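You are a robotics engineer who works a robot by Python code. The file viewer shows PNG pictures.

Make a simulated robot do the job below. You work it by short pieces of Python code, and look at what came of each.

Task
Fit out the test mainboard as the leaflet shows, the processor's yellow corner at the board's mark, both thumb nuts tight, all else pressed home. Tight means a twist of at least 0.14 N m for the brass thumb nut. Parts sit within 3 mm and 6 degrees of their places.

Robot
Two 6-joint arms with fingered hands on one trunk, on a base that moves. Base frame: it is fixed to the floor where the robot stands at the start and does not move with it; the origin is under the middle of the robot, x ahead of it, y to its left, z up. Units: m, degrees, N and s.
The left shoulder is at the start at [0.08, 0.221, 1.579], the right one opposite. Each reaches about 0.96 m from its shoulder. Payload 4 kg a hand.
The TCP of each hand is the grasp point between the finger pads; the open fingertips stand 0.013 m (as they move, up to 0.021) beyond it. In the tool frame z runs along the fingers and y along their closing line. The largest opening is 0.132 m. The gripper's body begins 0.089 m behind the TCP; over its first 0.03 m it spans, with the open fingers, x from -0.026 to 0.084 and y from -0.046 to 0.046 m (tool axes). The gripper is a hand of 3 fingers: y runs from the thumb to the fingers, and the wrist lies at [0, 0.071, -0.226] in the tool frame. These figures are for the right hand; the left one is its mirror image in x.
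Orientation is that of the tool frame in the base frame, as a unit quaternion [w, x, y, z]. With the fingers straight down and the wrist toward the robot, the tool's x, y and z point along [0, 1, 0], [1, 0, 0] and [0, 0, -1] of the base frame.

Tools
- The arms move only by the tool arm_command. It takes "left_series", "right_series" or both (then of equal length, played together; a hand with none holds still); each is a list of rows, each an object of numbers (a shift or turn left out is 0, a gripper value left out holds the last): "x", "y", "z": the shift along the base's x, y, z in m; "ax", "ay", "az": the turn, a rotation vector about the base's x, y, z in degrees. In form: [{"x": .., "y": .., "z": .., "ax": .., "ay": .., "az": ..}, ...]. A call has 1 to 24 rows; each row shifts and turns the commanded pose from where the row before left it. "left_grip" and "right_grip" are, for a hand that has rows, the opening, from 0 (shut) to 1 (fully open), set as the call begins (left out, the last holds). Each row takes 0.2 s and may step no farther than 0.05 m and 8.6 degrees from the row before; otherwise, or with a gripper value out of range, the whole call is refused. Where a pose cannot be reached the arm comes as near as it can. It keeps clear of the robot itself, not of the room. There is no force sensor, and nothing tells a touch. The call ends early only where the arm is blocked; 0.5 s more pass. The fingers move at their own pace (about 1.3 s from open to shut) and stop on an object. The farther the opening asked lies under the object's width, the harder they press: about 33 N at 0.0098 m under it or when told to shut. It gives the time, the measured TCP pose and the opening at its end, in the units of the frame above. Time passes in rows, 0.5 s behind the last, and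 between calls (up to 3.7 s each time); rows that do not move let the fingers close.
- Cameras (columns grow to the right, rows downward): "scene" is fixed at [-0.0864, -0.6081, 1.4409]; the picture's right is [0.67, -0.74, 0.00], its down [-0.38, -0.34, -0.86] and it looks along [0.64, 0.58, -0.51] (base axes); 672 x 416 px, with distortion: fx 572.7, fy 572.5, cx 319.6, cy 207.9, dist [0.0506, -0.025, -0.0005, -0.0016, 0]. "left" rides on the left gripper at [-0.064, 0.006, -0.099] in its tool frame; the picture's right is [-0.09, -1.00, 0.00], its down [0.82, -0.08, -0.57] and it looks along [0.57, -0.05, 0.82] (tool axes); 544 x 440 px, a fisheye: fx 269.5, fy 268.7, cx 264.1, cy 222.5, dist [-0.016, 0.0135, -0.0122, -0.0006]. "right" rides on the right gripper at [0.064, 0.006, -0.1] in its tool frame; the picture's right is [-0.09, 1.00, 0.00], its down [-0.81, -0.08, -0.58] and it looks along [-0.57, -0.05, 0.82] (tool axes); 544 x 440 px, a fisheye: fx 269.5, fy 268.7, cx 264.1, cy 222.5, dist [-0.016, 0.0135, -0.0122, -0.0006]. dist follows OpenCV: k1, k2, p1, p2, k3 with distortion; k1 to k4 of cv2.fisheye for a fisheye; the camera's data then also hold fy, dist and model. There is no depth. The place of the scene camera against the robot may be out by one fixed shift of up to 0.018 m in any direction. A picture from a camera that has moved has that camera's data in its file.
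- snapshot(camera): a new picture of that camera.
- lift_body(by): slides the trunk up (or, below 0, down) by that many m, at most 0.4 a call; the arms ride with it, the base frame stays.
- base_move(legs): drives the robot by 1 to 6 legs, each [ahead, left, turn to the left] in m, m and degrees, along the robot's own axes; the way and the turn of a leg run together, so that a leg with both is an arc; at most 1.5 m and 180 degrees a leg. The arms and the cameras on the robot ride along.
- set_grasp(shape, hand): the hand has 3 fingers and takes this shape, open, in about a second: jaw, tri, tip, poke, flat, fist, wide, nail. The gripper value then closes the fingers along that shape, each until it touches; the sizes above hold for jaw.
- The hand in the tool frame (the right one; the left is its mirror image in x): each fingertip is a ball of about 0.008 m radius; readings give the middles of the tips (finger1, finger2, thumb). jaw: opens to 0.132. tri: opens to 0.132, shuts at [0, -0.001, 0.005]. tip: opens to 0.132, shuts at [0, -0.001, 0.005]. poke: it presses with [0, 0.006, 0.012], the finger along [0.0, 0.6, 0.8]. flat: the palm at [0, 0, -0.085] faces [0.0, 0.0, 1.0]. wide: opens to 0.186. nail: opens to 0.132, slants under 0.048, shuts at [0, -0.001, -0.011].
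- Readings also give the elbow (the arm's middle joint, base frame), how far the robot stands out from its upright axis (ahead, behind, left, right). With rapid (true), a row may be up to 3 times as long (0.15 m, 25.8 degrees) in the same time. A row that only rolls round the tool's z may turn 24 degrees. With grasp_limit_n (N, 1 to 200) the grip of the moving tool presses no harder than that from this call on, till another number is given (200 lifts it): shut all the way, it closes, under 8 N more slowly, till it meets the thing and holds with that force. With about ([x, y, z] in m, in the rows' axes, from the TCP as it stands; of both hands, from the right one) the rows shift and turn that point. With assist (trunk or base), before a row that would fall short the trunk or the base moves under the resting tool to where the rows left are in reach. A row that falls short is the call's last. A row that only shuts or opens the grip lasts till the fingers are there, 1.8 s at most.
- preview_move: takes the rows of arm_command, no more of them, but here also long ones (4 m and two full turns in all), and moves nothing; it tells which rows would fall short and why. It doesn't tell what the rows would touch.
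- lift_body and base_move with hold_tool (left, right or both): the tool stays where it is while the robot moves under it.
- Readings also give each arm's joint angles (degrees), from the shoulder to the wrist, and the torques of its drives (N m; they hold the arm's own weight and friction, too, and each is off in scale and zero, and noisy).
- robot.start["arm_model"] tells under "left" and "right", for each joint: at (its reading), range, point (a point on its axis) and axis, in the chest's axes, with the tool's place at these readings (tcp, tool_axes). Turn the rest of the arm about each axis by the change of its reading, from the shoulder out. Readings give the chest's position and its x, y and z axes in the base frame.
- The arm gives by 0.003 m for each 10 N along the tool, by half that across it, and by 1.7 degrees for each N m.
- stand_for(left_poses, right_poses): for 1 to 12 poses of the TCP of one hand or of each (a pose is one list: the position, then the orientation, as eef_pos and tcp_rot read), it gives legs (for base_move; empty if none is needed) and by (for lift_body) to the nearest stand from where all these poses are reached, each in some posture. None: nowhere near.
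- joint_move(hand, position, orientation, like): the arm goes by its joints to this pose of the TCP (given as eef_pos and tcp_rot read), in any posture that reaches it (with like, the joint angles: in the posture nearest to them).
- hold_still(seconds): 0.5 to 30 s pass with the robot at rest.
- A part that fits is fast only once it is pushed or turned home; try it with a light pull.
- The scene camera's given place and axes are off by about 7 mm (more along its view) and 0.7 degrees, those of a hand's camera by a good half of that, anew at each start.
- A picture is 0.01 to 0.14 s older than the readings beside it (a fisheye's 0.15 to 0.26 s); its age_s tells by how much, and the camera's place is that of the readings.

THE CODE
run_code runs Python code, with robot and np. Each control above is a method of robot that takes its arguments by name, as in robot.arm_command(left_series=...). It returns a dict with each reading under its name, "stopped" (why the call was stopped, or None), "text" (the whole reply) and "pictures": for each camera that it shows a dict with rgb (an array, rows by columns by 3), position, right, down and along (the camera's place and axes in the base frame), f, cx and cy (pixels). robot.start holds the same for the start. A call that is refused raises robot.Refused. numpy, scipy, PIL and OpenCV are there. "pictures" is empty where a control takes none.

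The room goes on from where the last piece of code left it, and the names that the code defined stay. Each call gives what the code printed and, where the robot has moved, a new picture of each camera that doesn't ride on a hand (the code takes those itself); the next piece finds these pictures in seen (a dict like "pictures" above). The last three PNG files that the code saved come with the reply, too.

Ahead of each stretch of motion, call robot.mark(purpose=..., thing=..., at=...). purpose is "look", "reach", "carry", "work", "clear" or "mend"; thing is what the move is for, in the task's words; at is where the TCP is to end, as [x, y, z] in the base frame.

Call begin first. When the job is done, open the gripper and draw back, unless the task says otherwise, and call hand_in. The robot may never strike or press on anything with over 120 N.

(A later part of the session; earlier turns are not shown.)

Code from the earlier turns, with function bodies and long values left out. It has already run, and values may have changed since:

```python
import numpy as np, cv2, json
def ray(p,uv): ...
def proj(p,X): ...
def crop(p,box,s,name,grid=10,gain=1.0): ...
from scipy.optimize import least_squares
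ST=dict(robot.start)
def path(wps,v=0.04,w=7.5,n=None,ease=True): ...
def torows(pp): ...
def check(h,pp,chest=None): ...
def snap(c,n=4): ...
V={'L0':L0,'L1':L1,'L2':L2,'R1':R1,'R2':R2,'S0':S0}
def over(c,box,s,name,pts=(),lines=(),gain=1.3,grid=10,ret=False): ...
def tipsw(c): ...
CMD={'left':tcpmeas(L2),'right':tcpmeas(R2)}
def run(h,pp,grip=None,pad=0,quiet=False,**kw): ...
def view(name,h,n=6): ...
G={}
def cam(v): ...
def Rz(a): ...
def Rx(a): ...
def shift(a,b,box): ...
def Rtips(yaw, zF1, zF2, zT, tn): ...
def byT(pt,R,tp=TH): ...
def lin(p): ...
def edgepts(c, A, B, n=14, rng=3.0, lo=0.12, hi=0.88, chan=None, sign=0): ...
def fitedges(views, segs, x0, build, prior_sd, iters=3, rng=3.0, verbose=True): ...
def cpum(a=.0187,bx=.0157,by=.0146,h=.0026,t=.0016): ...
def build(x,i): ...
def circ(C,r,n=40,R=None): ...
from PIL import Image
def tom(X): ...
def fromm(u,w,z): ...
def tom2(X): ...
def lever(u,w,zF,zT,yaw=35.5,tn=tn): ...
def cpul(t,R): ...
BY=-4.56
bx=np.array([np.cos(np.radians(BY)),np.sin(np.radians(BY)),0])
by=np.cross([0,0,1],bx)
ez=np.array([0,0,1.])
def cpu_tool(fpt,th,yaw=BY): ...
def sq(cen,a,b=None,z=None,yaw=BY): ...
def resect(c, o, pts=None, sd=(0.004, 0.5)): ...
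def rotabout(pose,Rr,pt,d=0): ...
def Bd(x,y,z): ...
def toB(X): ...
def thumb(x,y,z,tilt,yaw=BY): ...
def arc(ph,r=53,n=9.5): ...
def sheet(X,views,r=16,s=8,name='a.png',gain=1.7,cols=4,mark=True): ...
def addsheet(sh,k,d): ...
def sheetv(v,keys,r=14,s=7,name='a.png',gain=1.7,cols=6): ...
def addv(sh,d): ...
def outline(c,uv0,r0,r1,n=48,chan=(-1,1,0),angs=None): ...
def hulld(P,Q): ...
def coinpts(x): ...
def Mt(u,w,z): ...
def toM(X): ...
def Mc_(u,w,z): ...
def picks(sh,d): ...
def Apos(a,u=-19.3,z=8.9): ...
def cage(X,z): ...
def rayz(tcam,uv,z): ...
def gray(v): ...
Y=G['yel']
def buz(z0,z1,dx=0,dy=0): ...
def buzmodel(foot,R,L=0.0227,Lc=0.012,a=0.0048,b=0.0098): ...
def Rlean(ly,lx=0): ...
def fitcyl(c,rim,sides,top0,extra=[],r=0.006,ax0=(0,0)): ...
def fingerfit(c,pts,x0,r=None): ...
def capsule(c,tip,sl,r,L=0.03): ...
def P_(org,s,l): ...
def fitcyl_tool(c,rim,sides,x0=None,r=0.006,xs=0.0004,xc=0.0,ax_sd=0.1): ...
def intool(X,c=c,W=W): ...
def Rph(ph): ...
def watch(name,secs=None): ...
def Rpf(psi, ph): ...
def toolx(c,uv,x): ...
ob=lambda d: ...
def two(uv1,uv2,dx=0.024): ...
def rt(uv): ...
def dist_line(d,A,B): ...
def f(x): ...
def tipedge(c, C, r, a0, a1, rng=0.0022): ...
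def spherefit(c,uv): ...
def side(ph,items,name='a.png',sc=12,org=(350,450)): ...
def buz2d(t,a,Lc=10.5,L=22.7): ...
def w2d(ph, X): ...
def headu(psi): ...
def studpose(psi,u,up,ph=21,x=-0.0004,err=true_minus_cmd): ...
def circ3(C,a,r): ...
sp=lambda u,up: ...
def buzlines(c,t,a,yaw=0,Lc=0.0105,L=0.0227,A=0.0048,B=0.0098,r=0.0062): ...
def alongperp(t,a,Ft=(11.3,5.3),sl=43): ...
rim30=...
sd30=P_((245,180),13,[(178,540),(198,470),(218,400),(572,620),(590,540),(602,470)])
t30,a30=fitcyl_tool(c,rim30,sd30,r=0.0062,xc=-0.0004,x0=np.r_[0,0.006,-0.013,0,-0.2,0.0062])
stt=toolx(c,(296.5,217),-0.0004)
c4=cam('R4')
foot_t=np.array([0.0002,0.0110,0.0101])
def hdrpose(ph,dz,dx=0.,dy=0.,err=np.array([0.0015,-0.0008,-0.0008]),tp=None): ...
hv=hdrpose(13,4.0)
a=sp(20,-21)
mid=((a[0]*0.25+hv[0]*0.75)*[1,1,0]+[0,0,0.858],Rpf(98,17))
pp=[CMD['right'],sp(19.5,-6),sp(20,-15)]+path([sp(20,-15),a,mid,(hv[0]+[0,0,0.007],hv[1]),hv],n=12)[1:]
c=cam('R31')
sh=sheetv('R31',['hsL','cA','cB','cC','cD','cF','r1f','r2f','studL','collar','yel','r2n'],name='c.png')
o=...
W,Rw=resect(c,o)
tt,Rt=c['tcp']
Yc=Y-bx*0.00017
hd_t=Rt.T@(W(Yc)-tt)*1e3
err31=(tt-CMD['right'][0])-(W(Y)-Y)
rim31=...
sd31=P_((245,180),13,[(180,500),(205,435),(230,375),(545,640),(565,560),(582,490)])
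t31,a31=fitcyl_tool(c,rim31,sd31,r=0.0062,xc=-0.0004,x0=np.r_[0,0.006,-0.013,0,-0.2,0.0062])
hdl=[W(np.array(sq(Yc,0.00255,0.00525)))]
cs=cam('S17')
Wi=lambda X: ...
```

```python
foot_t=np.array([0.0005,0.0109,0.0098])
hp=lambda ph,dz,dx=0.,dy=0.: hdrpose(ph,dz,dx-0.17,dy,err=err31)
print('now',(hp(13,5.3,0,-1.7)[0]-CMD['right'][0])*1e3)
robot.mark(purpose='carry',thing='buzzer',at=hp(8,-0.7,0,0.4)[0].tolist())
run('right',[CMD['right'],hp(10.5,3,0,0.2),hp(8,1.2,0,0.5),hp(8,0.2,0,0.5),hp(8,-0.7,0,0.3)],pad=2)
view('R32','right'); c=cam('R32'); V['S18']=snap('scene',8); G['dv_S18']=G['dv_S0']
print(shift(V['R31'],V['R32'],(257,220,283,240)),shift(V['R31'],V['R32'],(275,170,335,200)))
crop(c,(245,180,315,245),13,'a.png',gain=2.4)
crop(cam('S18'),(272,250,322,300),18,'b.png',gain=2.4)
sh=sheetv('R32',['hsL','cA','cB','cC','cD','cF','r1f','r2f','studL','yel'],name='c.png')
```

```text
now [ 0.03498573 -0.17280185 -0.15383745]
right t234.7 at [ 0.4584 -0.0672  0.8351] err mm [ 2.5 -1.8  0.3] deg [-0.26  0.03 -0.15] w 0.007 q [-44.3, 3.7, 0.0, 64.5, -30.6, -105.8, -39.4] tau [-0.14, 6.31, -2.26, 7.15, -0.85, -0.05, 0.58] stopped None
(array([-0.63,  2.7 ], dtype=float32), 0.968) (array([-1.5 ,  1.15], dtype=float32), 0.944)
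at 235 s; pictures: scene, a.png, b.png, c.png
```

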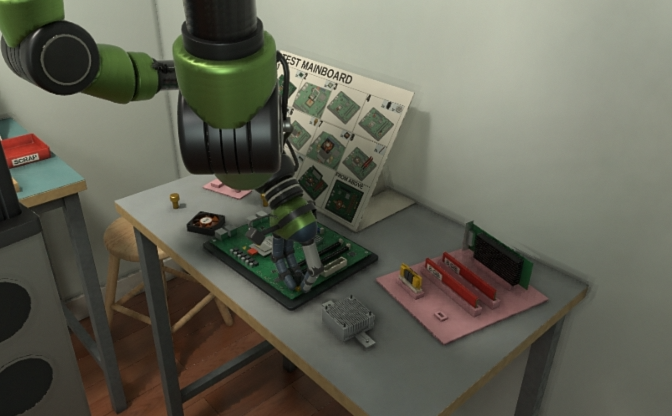

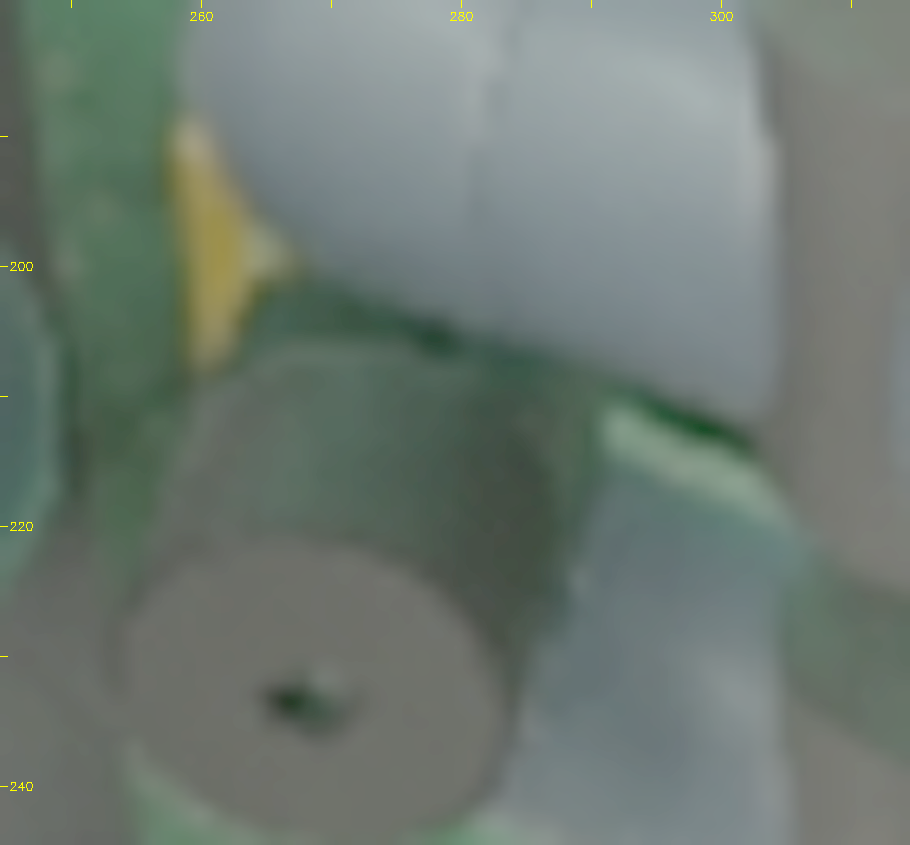

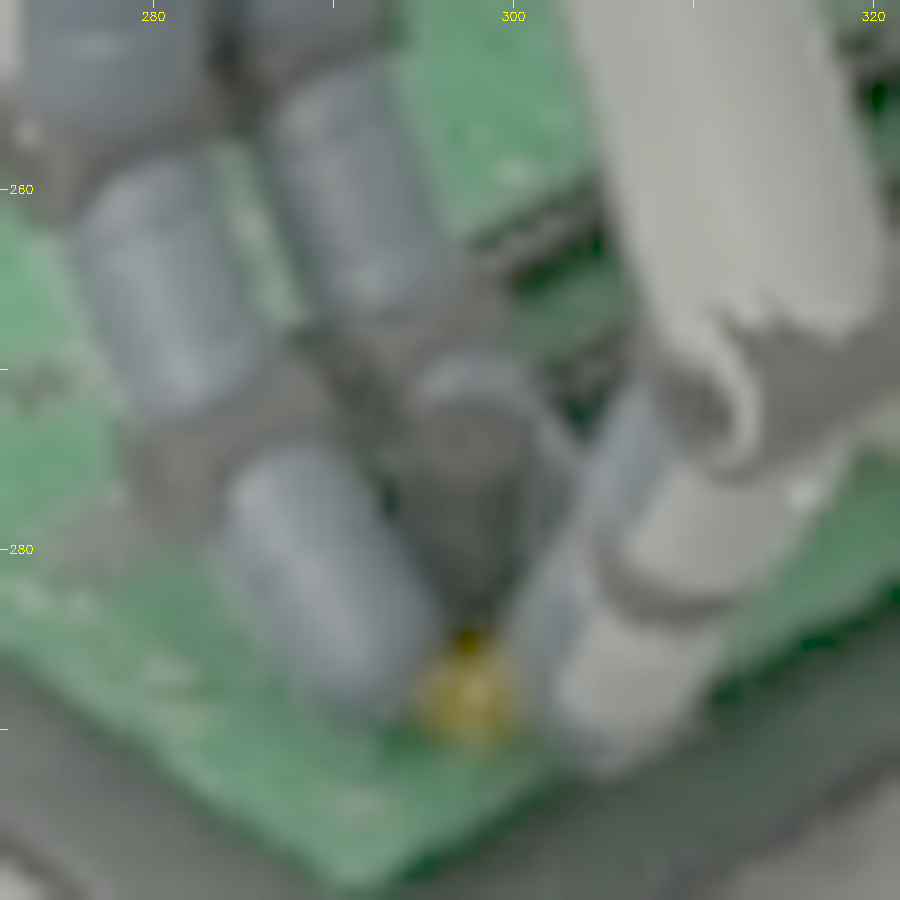

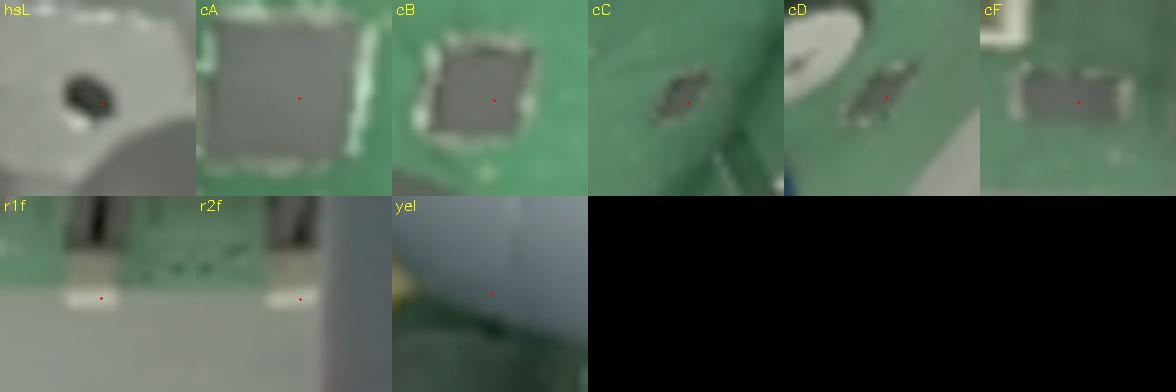

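```python
o=picks(sh,{'hsL':(89,97),'cA':(282,90),'cB':(480,89),'cC':(682,96),'cD':(880,94),'cF':(1070,96),'r1f':(92,298),'r2f':(292,298)})
W,Rw=resect(c,o); tt,Rt=c['tcp']
hd_t=Rt.T@(W(Yc)-tt)*1e3; err32=(tt-CMD['right'][0])-(W(Y)-Y)
print('header in tool',hd_t,'err',err32*1e3,ST['right_fingertips'])
crop(c,(245,185,315,250),13,'b.png',gain=2.0)
rim32=P_((245,180),13,[(113,660),(128,605),(170,562),(230,540),(300,537),(370,552),(435,588),(485,645),(508,720),(498,775),(460,822),(160,765),(125,715)])
sd32=P_((245,180),13,[(150,535),(170,460),(195,400),(535,650),(565,580),(592,490)])
t32,a32=fitcyl_tool(c,rim32,sd32,r=0.0062,xc=-0.0004,x0=np.r_[0,0.006,-0.013,0,-0.2,0.0062])
hdl=[W(np.array(sq(Yc,0.00255,0.00525))),W(np.array(sq(Yc,0.0051,0.0077)))]
over(c,(245,180,315,245),13,'a.png',lines=buzlines(c,t32,a32)+hdl,gain=2.4)
print('buzzer',w2d(8,buz2d(t32,a32)).tolist(),'header',w2d(8,hd_t[1:]),'F',w2d(8,[11.3,5.3]),'post',(Rt.T@(W(G['r1n'])-tt)*1e3))
```

```text
t [ 0.4566 -0.0684  0.8348] ypr [-0.01 -0.08 -0.15] sd [0.2  0.17 0.33] [0.13 0.17 0.07] rms px 0.18
world seen shifted by mm [-0.69 -1.02 -0.23] {'hsL': [0.0, 0.2], 'cA': [0.1, -0.4], 'cB': [-0.1, 0.2], 'cC': [-0.0, 0.1], 'cD': [0.1, 0.0], 'cF': [-0.0, 0.5], 'r1f': [-0.1, -0.4], 'r2f': [-0.1, -0.2]}
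header in tool [1.03062204 9.05903311 9.43223923] err [ 2.09537457 -0.84000077  0.44584093] [[0.0123, 0.0104, 0.0052], [-0.0125, 0.0123, 0.0054], [-0.0001, -0.0113, 0.0042]]
top [ -1.2   5.1 -13.1] shoulder [-0.4  8.2 -1.5] foot [ 0.4 10.9  8.8] lean y -15.0 x -4.3 r 6.34 rms 0.64
buzzer [[12.9, 13.0], [14.2, 2.6], [13.0, 2.4], [14.5, -9.7], [4.7, -10.9], [3.3, 1.2], [2.1, 1.1], [0.8, 11.5], [12.9, 13.0]] header [[  7.7 -10.6]] F [[10.5 -6.8]] post [-5.66243273 33.27788007  1.28752706]
at 235 s; pictures: b.png, a.png
```

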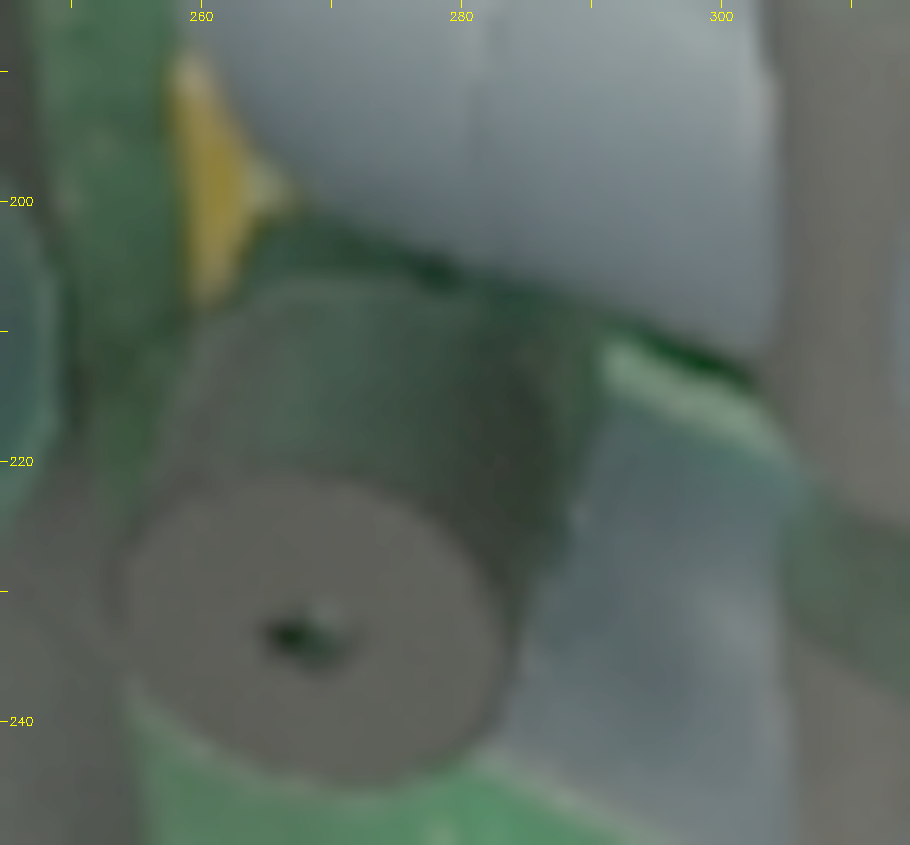

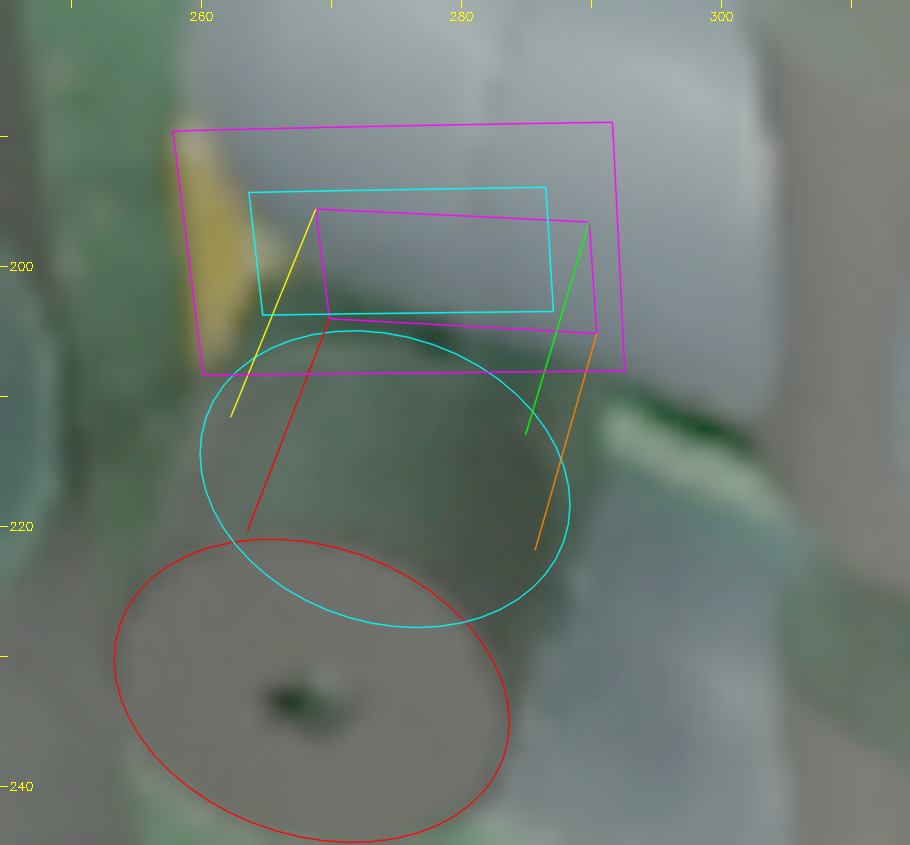

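```python
def track(vr,ob,vn,r=9,R=9):
    a=cv2.cvtColor(V[vr]['rgb'],cv2.COLOR_RGB2GRAY).astype(np.float32);b=cv2.cvtColor(V[vn]['rgb'],cv2.COLOR_RGB2GRAY).astype(np.float32);out={}
    cr,cn=cam(vr),cam(vn)
    for k,uv in ob.items():
        uv=np.array(uv,float);p=uv+proj(cn,G[k][None])[0]-proj(cr,G[k][None])[0]
        T=cv2.getRectSubPix(a,(2*r+1,2*r+1),tuple(map(float,uv)));S=cv2.getRectSubPix(b,(2*(r+R)+1,2*(r+R)+1),tuple(map(float,p)))
        m=cv2.matchTemplate(S,T,cv2.TM_CCOEFF_NORMED);j,i=np.unravel_index(m.argmax(),m.shape)
        if m.max()<0.75 or not(0<i<2*R and 0<j<2*R): continue
        dx=0.5*(m[j,i-1]-m[j,i+1])/(m[j,i-1]-2*m[j,i]+m[j,i+1]);dy=0.5*(m[j-1,i]-m[j+1,i])/(m[j-1,i]-2*m[j,i]+m[j+1,i])
        out[k]=p+[i-R+dx,j-R+dy]
    return out
o32=dict(o)
def hlook(name,ph,ref='R32',ob=None):
    global W,Rw,tt,Rt,hd_t,err,c
    view(name,'right'); c=cam(name)
    oo=track(ref,o32 if ob is None else ob,name); W,Rw=resect(c,oo); tt,Rt=c['tcp']
    hd_t=Rt.T@(W(Yc)-tt)*1e3; err=(tt-CMD['right'][0])-(W(Y)-Y)
    print('header x %.2f'%hd_t[0],'u,up',w2d(ph,hd_t[1:]),'err',err*1e3,ST['right_fingertips'])
    print('buzzer shift vs R31',shift(V['R31'],V[name],(257,220,283,240)),'finger',shift(V['R31'],V[name],(275,170,335,200)))
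    hdl=[W(np.array(sq(Yc,0.00255,0.00525))),W(np.array(sq(Yc,0.0051,0.0077)))]
    over(c,(245,185,315,250),13,'a.png',lines=hdl,gain=2.2)
p0,R0=CMD['right']
mv=lambda dx,dy,dz: (CMD['right'][0]+(bx*dx+by*dy+ez*dz)/1e3,CMD['right'][1])
robot.mark(purpose='carry',thing='buzzer',at=mv(-0.7,-1.5,1.6)[0].tolist())
run('right',[CMD['right'],mv(-0.3,-0.2,1.8),mv(-0.7,-1.5,1.8)],pad=2)
hlook('R33',8)
```

```text
right t235.7 at [ 0.4572 -0.0681  0.8368] err mm [ 2.1 -1.2  0.2] deg [-0.26  0.03 -0.15] w 0.006 q [-44.2, 3.4, 0.0, 65.1, -30.8, -106.0, -39.6] tau [-0.29, 6.06, -2.52, 6.8, -0.71, -0.3, 0.5] stopped None
t [ 0.4557 -0.068   0.8365] ypr [-0.06  0.   -0.04] sd [0.22 0.24 0.34] [0.13 0.16 0.09] rms px 0.37
world seen shifted by mm [-1.07  0.04  0.29] {'hsL': [-0.0, -0.0], 'cB': [-0.0, 0.0], 'cC': [-0.1, -0.1], 'cD': [0.1, 0.1], 'cF': [-0.1, 0.4], 'r1f': [-0.3, -0.3], 'r2f': [1.5, -0.1]}
header x 1.01 u,up [[  9.5 -11.3]] err [ 2.73482796 -1.19559364 -0.69357988] [[0.0114, 0.0121, 0.0059], [-0.0125, 0.0123, 0.0054], [-0.0001, -0.0113, 0.0042]]
buzzer shift vs R31 (array([5.12, 5.53], dtype=float32), 0) finger (array([ 1.12, -0.28], dtype=float32), 0.969)
at 236 s; pictures: scene, a.png
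```

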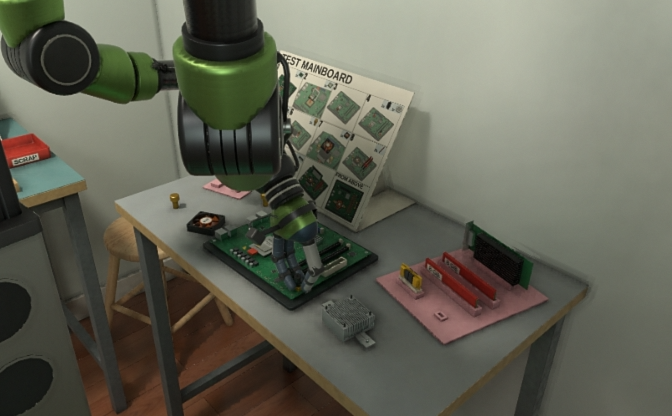

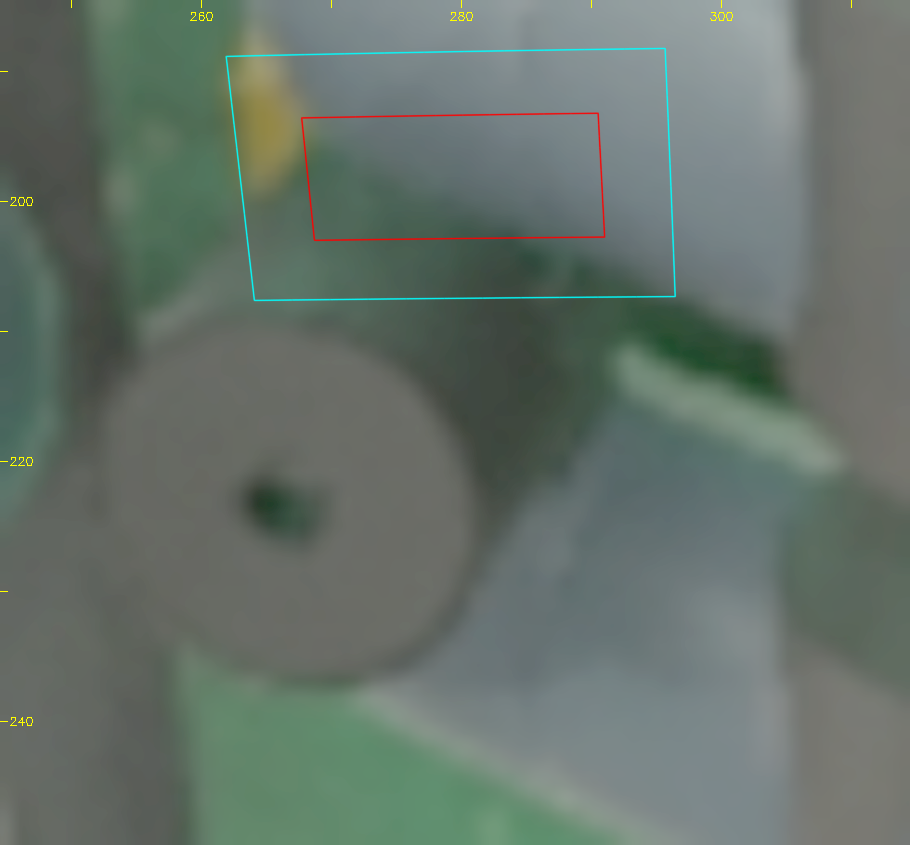

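```python
V['S19']=snap('scene',8); G['dv_S19']=G['dv_S0']; cs=cam('S19')
crop(c,(243,183,308,243),14,'b.png',gain=2.2)
crop(cs,(282,262,312,295),27,'c.png',gain=2.4)
rim33=P_((245,185),13,[(103,450),(120,390),(165,345),(235,323),(310,330),(380,360),(435,410),(468,480),(473,550),(450,620),(400,668),(320,688),(240,672),(170,625),(120,545)])
sd33=P_((245,185),13,[(160,315),(210,260),(255,210),(480,570),(535,495),(600,425)])
t33,a33=fitcyl_tool(c,rim33,sd33,r=0.0062,xc=-0.0004,x0=np.r_[0.002,0.005,-0.010,0.2,-0.3,0.0062],xs=0.003,ax_sd=1)
over(c,(243,183,308,243),14,'a.png',lines=buzlines(c,t33,a33),gain=2.2)
```

```text
top [  3.3   4.7 -12.9] shoulder [ 1.9  9.  -1.8] foot [ 0.6 12.9  8.1] lean y -21.4 x 7.6 r 6.16 rms 0.88
at 236 s; pictures: b.png, c.png, a.png
```

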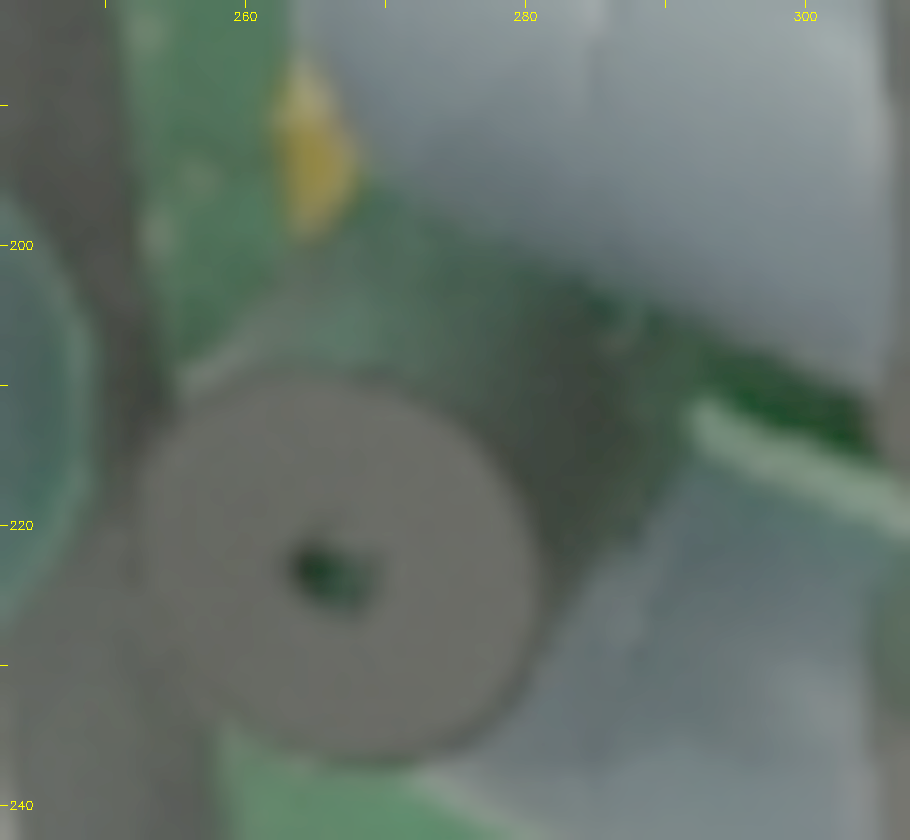

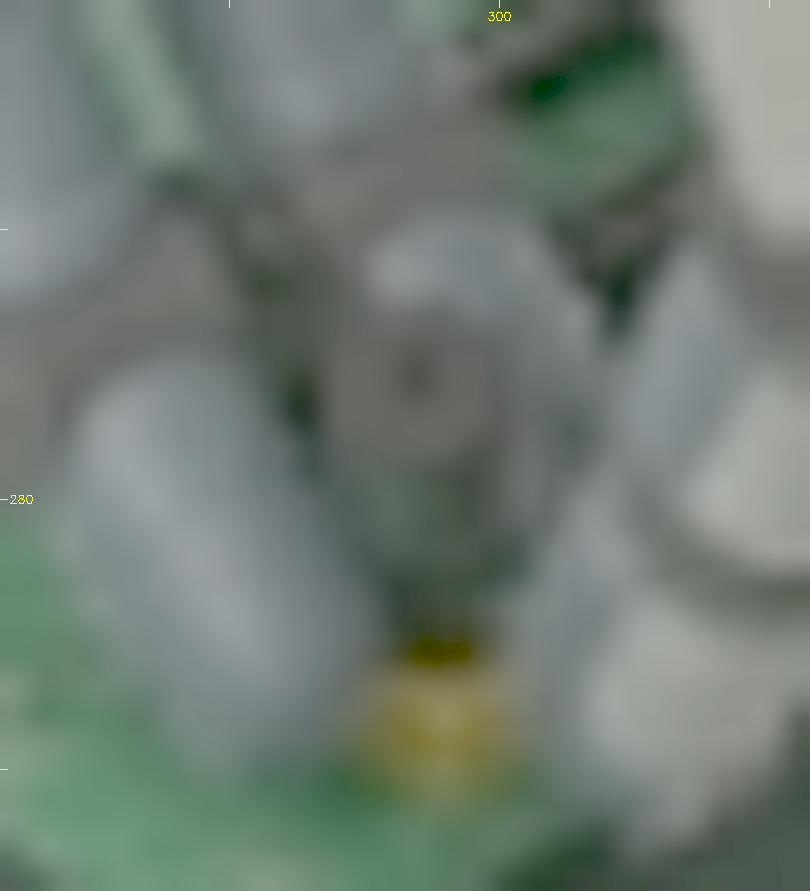

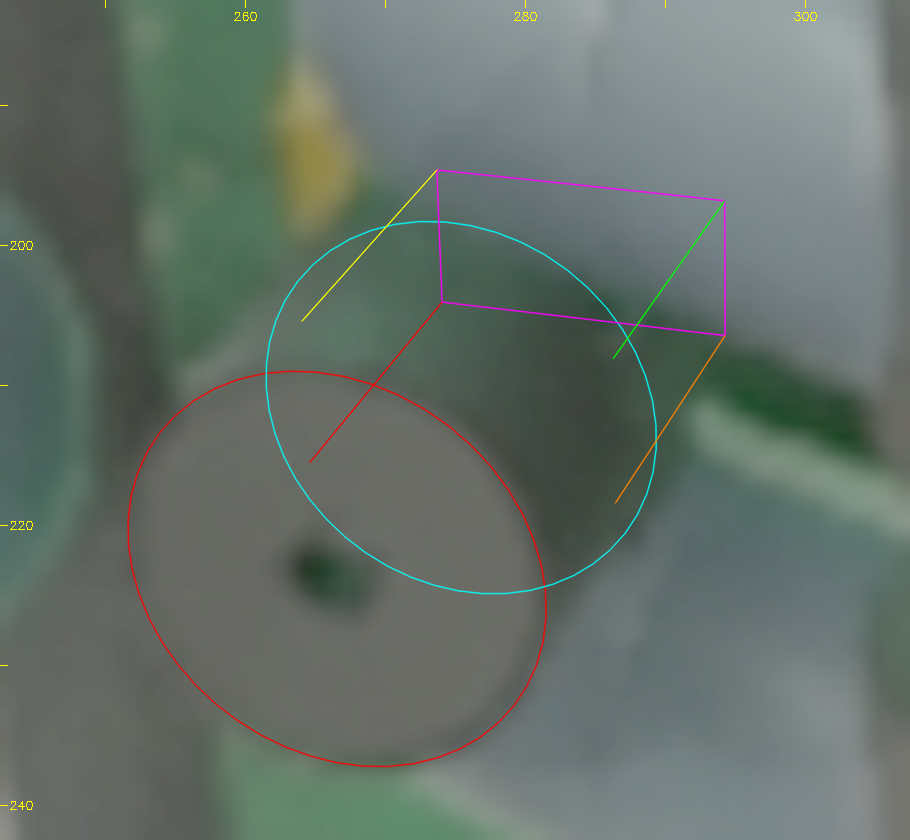

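```python
def fitcyl_world(c,W,rim,sides,cs,uvs,t0,a0,r=0.0061,ssd=0.35):
    d=W(Y)-Y; o=c['position']-d; rr=ray(c,rim); rs=ray(c,sides)
    def un(x):
        a=np.array([x[3],x[4],1.]);return x[:3],a/np.linalg.norm(a)
    def f(x):
        t,a=un(x); r_=x[5]
        s=((t-o)@a)/(rr@a); P=o+rr*s[:,None]; res=list((np.linalg.norm(P-t,axis=1)-r_)/0.0002)
        for dd in rs:
            n=np.cross(dd,a);n/=np.linalg.norm(n);res.append((abs((t-o)@n)-r_)/0.0003)
        res+=list((proj(cs,t[None])[0]-uvs)/ssd)+[(r_-r)/0.0003]
        return np.array(res)
    s=least_squares(f,np.r_[t0,a0,r],x_scale=[1e-3]*3+[.05]*2+[1e-3]);t,a=un(s.x);B=Rz(-BY);ab=B@a
    print('top',(B@(t-Yc)*1e3).round(1),'shoulder',(B@(t-.0105*a-Yc)*1e3).round(1),'foot',(B@(t-.0227*a-Yc)*1e3).round(1),'lean x %.1f y %.1f r %.2f'%(np.degrees(np.arctan2(ab[0],ab[2])),np.degrees(np.arctan2(ab[1],ab[2])),s.x[5]*1e3),'scene res',s.fun[-3:-1].round(1))
    return t,a
tw,aw=fitcyl_world(c,W,rim33,sd33,cs,(296.9,275.3),Y+[0,0,0.022],(0,-0.2))
print('fingers',[(Rz(-BY)@(p-(W(Y)-Y)-Yc)*1e3).round(1) for p in tipsw(c)])
for v,rim_,sd_,sv,uvs,ob in [('R31',rim31,sd31,'S17',(297.1,271.5),None),('R32',rim32,sd32,'S18',(297.3,274.0),o32)]:
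    cc=cam(v); dd=(cc['tcp'][0]-V[v]['cmd'][0])-(err31 if v=='R31' else err32)
    fitcyl_world(cc,lambda X:X+dd,rim_,sd_,cam(sv),uvs,Y+[0,0,0.024],(0,-0.1)); print('  fingers',[(Rz(-BY)@(p-dd-Yc)*1e3).round(1) for p in tipsw(cc)])
ims=[]
for v in ['S12','S15','S17','S18','S19']:
    over(cam(v),(285,264,310,294),14,'_x.png',lines=[sq(Yc,0.0051,0.0077)],gain=2.2);ims.append(np.array(Image.open('_x.png')))
ims.append(ims[0]*0)
Image.fromarray(np.vstack([np.hstack(ims[:3]),np.hstack(ims[3:])])).save('a.png')
```

```text
top [-2.5 -2.9 23.6] shoulder [-1.2 -0.5 13.4] foot [0.3 2.2 1.7] lean x -7.3 y -13.2 r 6.14 scene res [ 0.1 -0.3]
fingers [array([-10.4,   1.7,   3.7]), array([13.5,  1.9,  4.2]), array([  1. , -21.2,   8.7])]
top [-0.1 -1.1 29.5] shoulder [-0.3 -0.9 19. ] foot [-0.5 -0.6  6.9] lean x 1.0 y -1.2 r 6.12 scene res [ 0.4 -0.6]
  fingers [array([-10.9,   1. ,  10.1]), array([13. ,  0.8,  9.4]), array([  0.5, -21.9,  16. ])]
top [ 1.3 -0.5 24. ] shoulder [ 0.5  0.8 13.6] foot [-0.5  2.2  1.5] lean x 4.7 y -6.9 r 6.26 scene res [ 1.1 -1.6]
  fingers [array([-11.3,   2. ,   4. ]), array([13.5,  3.8,  3.5]), array([  1.1, -19.4,   8.1])]
at 236 s; pictures: _x.png, a.png
```

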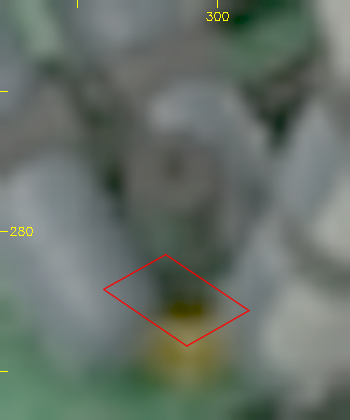

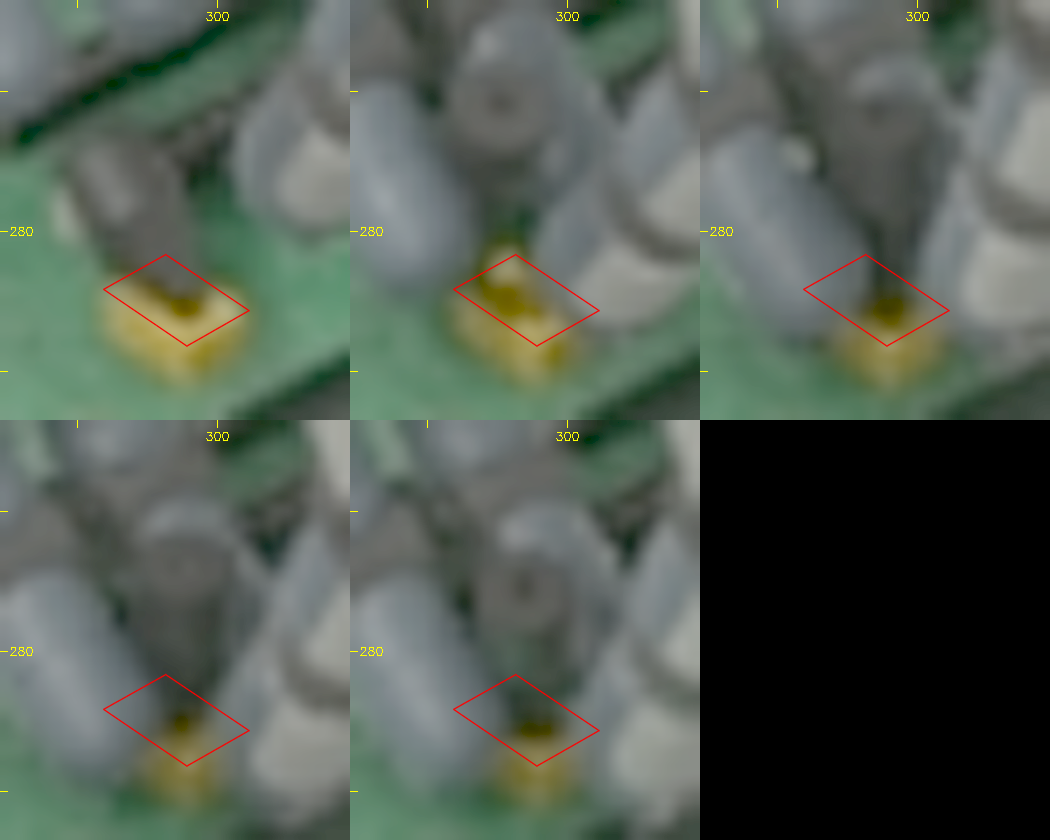

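```python
Ft3=np.array([0,0.0121,0.0053])
def fpose(ph,x,y,z,err): return hdrpose(ph,z,x-0.17,y,err=err,tp=Ft3)
e33=err.copy()
eG=np.array([0.0021,-0.0013,0.0004])
robot.mark(purpose='carry',thing='buzzer',at=fpose(13,-0.1,-0.5,7,eG)[0].tolist())
run('right',[CMD['right'],mv(-0.3,0,2.5),fpose(10,0.5,0.8,9.5,eG),fpose(13,-0.1,-0.5,10,eG),fpose(13,-0.1,-0.5,7,eG)],pad=3)
view('R34','right'); c=cam('R34'); V['S20']=snap('scene',8); G['dv_S20']=G['dv_S0']
o31=picks(sheetv('R31',['hsL','cA','cB','cC','cD','cF','r1f','r2f','studL','collar','yel','r2n'],name='_x.png'),{'hsL':(115,94),'cA':(315,100),'cB':(508,94),'cC':(693,95),'cD':(887,95),'cF':(1093,91),'r1f':(112,295)})
hlook('R34',13,'R31',o31)
print('fingers',[(Rz(-BY)@(p-(W(Y)-Y)-Yc)*1e3).round(1) for p in tipsw(c)])
crop(cam('S20'),(282,262,312,295),27,'c.png',gain=2.4)
```

```text
right t237.3 at [ 0.4575 -0.069   0.8377] err mm [ 3.  -0.6 -1.4] deg [-0.11 -0.19 -0.15] w 0.0069 q [-46.0, 6.1, 0.0, 60.3, -32.5, -108.9, -37.9] tau [-1.1, 7.04, -2.54, 6.48, -0.38, -0.64, 0.25] stopped None
t [ 0.4573 -0.0693  0.8374] ypr [ 0.01 -0.14 -0.1 ] sd [0.21 0.17 0.35] [0.12 0.16 0.08] rms px 0.18
world seen shifted by mm [ 0.19  0.25 -0.22] {'hsL': [0.0, 0.6], 'cA': [-0.1, 0.0], 'cB': [0.2, -0.4], 'cC': [0.1, 0.1], 'cD': [-0.1, 0.1], 'cF': [-0.2, -0.2], 'r1f': [0.0, -0.1]}
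header x 0.19 u,up [[ 11.3 -13.2]] err [ 2.3218566  -1.45716997 -1.30138554] [[0.0124, 0.0118, 0.0041], [-0.0125, 0.0123, 0.0054], [-0.0001, -0.0113, 0.0042]]
buzzer shift vs R31 (array([1.4 , 2.21], dtype=float32), 0) finger (array([0.25, 0.3 ], dtype=float32), 0.987)
fingers [array([-12.2,  -0.6,   6.5]), array([12.7, -0.5,  5.2]), array([  0.2, -23.2,  11.7])]
at 237 s; pictures: scene, _x.png, a.png, c.png
```

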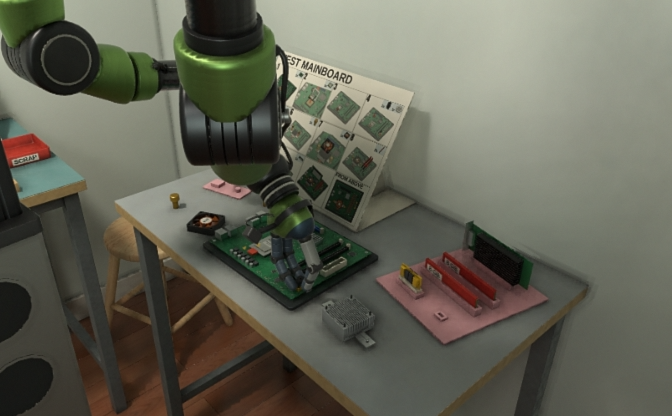

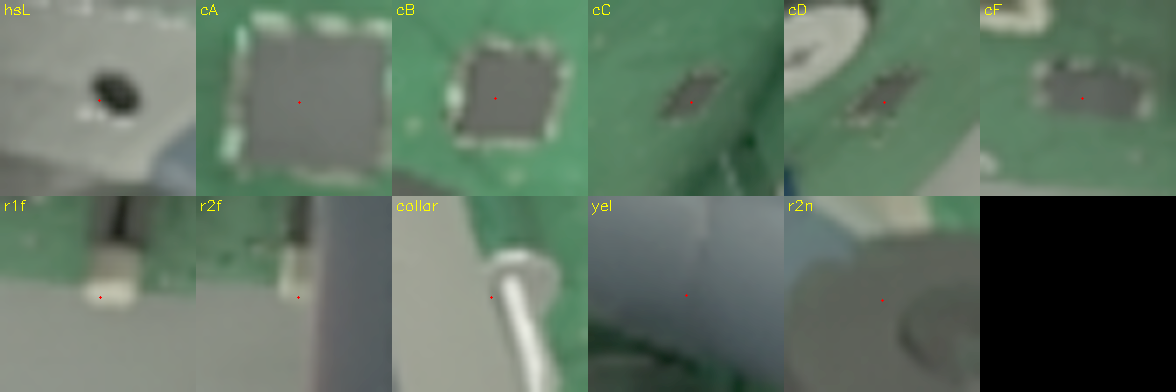

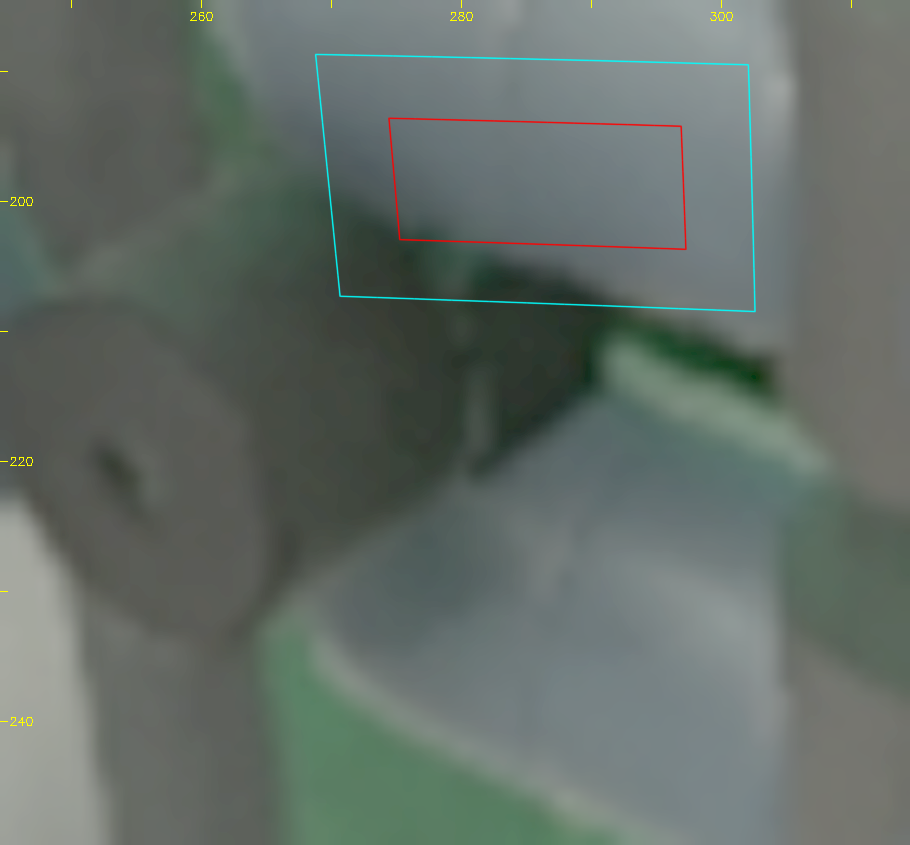

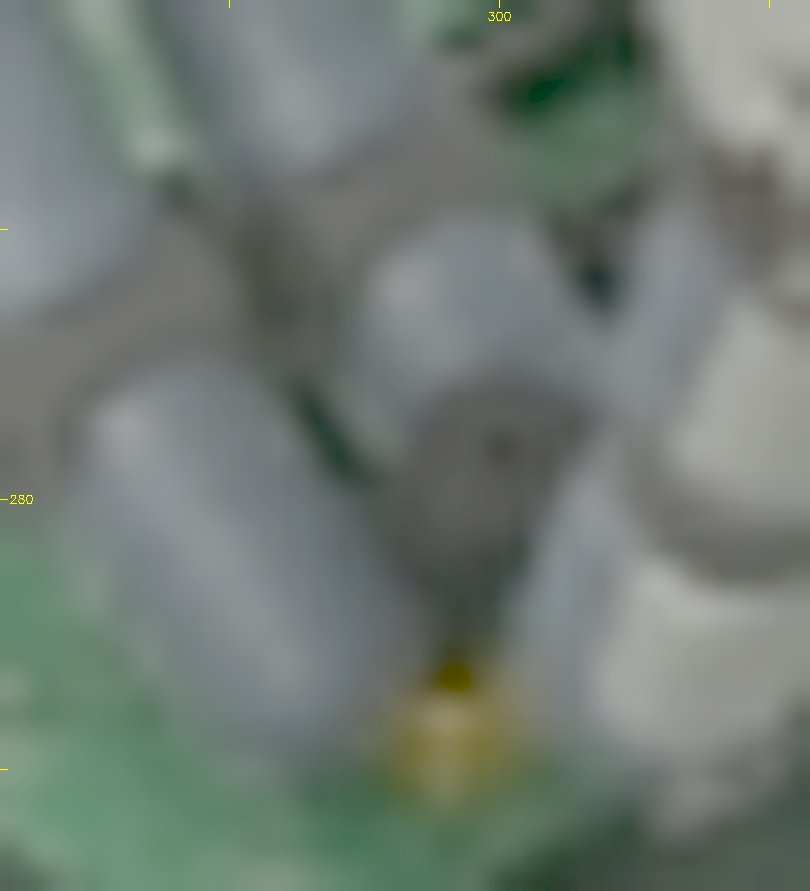

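```python
crop(c,(230,180,305,245),13,'a.png',gain=2.8)
crop(c,(190,140,350,290),6,'b.png',gain=2.0)
```

```text
at 237 s; pictures: a.png, b.png
```

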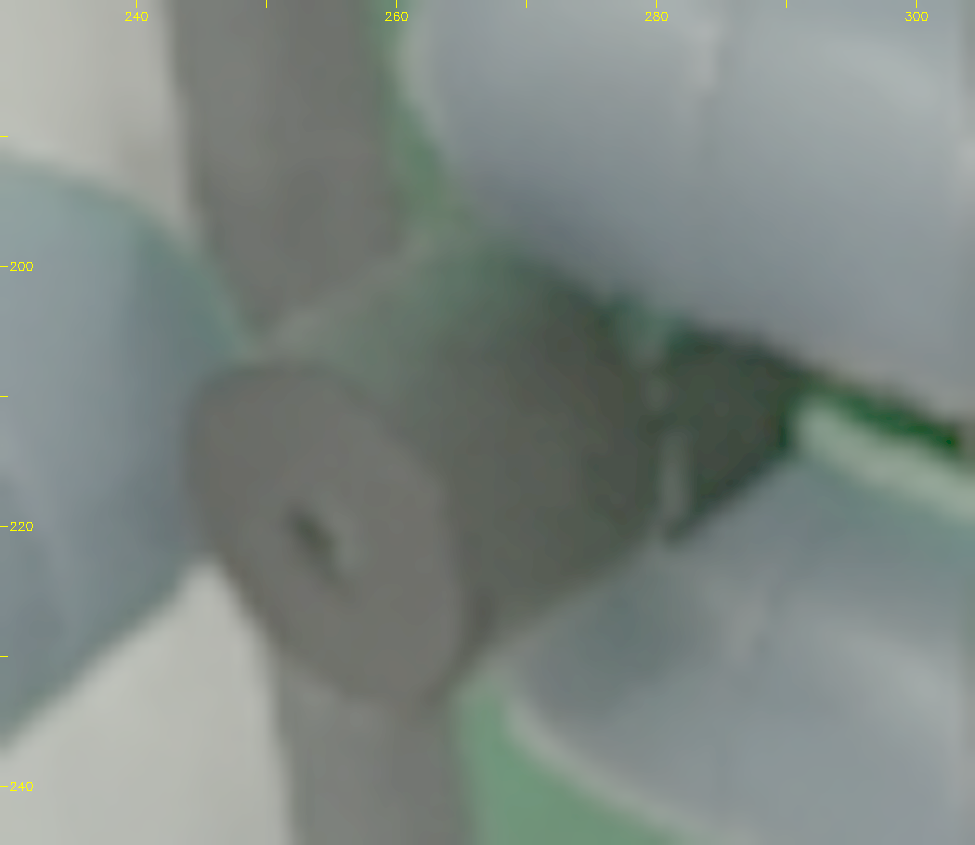

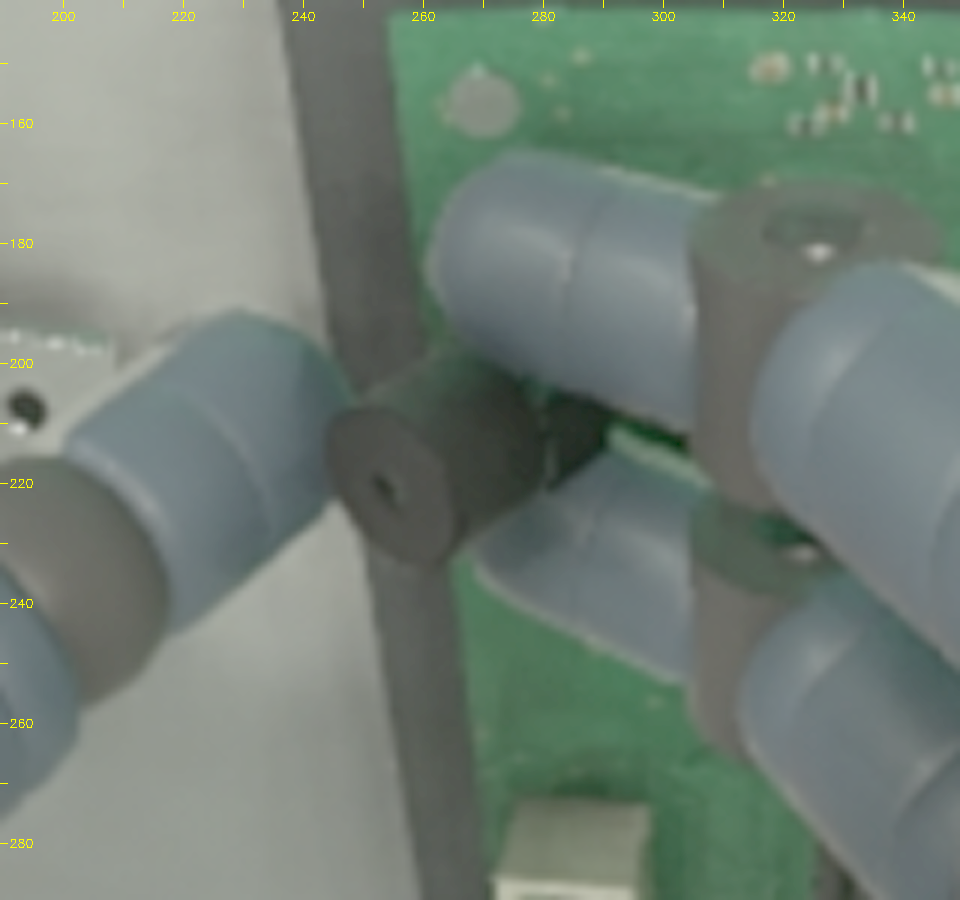

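```python
rim34=P_((230,180),13,[(187,440),(200,390),(240,364),(300,364),(360,395),(420,455),(457,535),(468,615),(455,675),(410,706),(350,695),(285,645),(230,575),(197,505)])
sd34=P_((230,180),13,[(290,320),(350,285),(410,245),(520,632),(580,590),(640,548)])
t34,a34=fitcyl_tool(c,rim34,sd34,r=0.0062,xc=-0.0002,x0=np.r_[0.0,0.0,-0.006,0.0,-1.0,0.0062],xs=0.0006,ax_sd=0.3)
alongperp(t34,a34)
over(c,(230,180,305,245),13,'a.png',lines=buzlines(c,t34,a34),gain=2.8)
print('buzzer',w2d(13,buz2d(t34,a34)).tolist(),'header',w2d(13,hd_t[1:]),'F',w2d(13,[11.3,5.3]),'T',w2d(13,[-11,4.2]))
def sideview(ph,t,a,hd,F=(11.3,5.3),K=(27.5,-10.5),T=(-11,4.2),name='b.png'):
    cs_,sn_=np.cos(np.radians(ph)),np.sin(np.radians(ph))
    u=np.array([cs_,-sn_]);up=np.array([-sn_,-cs_]);h=np.array(hd[1:])
    H=[h+u*x+up*z for x,z in [(-13.4,-6.3),(-7.7,-6.3),(-7.7,0),(-5.25,0),(-5.25,-6),(5.25,-6),(5.25,0),(7.7,0),(7.7,-6.3),(22,-6.3),(22,4.7),(28,4.7),(28,-6.3)]]
    side(ph,[('l',buz2d(t,a),(0,0,0)),('l',H,(200,150,0)),('c',F,7.8,(0,0,255)),('c',F,6.0,(150,150,255)),('c',K,8.2,(0,0,255)),('l',[F,K],(0,0,255)),('c',T,9.3,(255,0,0))],name=name)
sideview(13,t34,a34,hd_t)
tw,aw=fitcyl_world(c,W,rim34,sd34,cam('S20'),(299.9,278.2),Y+[0,-0.012,0.017],(0,-0.8))
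```

```text
top [ 0.2 -0.4 -5.5] shoulder [-0.1  7.7  3.4] foot [-0.4 14.9 11.3] lean y -42.3 x 2.2 r 6.30 rms 0.52
along -1.3 perp 5.4
buzzer [[6.2, 8.4], [11.3, -0.7], [10.3, -1.3], [16.2, -12.0], [7.7, -16.8], [1.7, -6.1], [0.7, -6.7], [-4.5, 2.4], [6.2, 8.4]] header [[ 11.3 -13.2]] F [[ 9.8 -7.7]] T [[-11.7  -1.6]]
top [-1.7 -9.6 20.8] shoulder [-1.3 -4.5 11.6] foot [-1.   1.5  1. ] lean x -2.0 y -29.3 r 6.15 scene res [ 0.2 -0.4]
at 237 s; pictures: a.png, b.png
```

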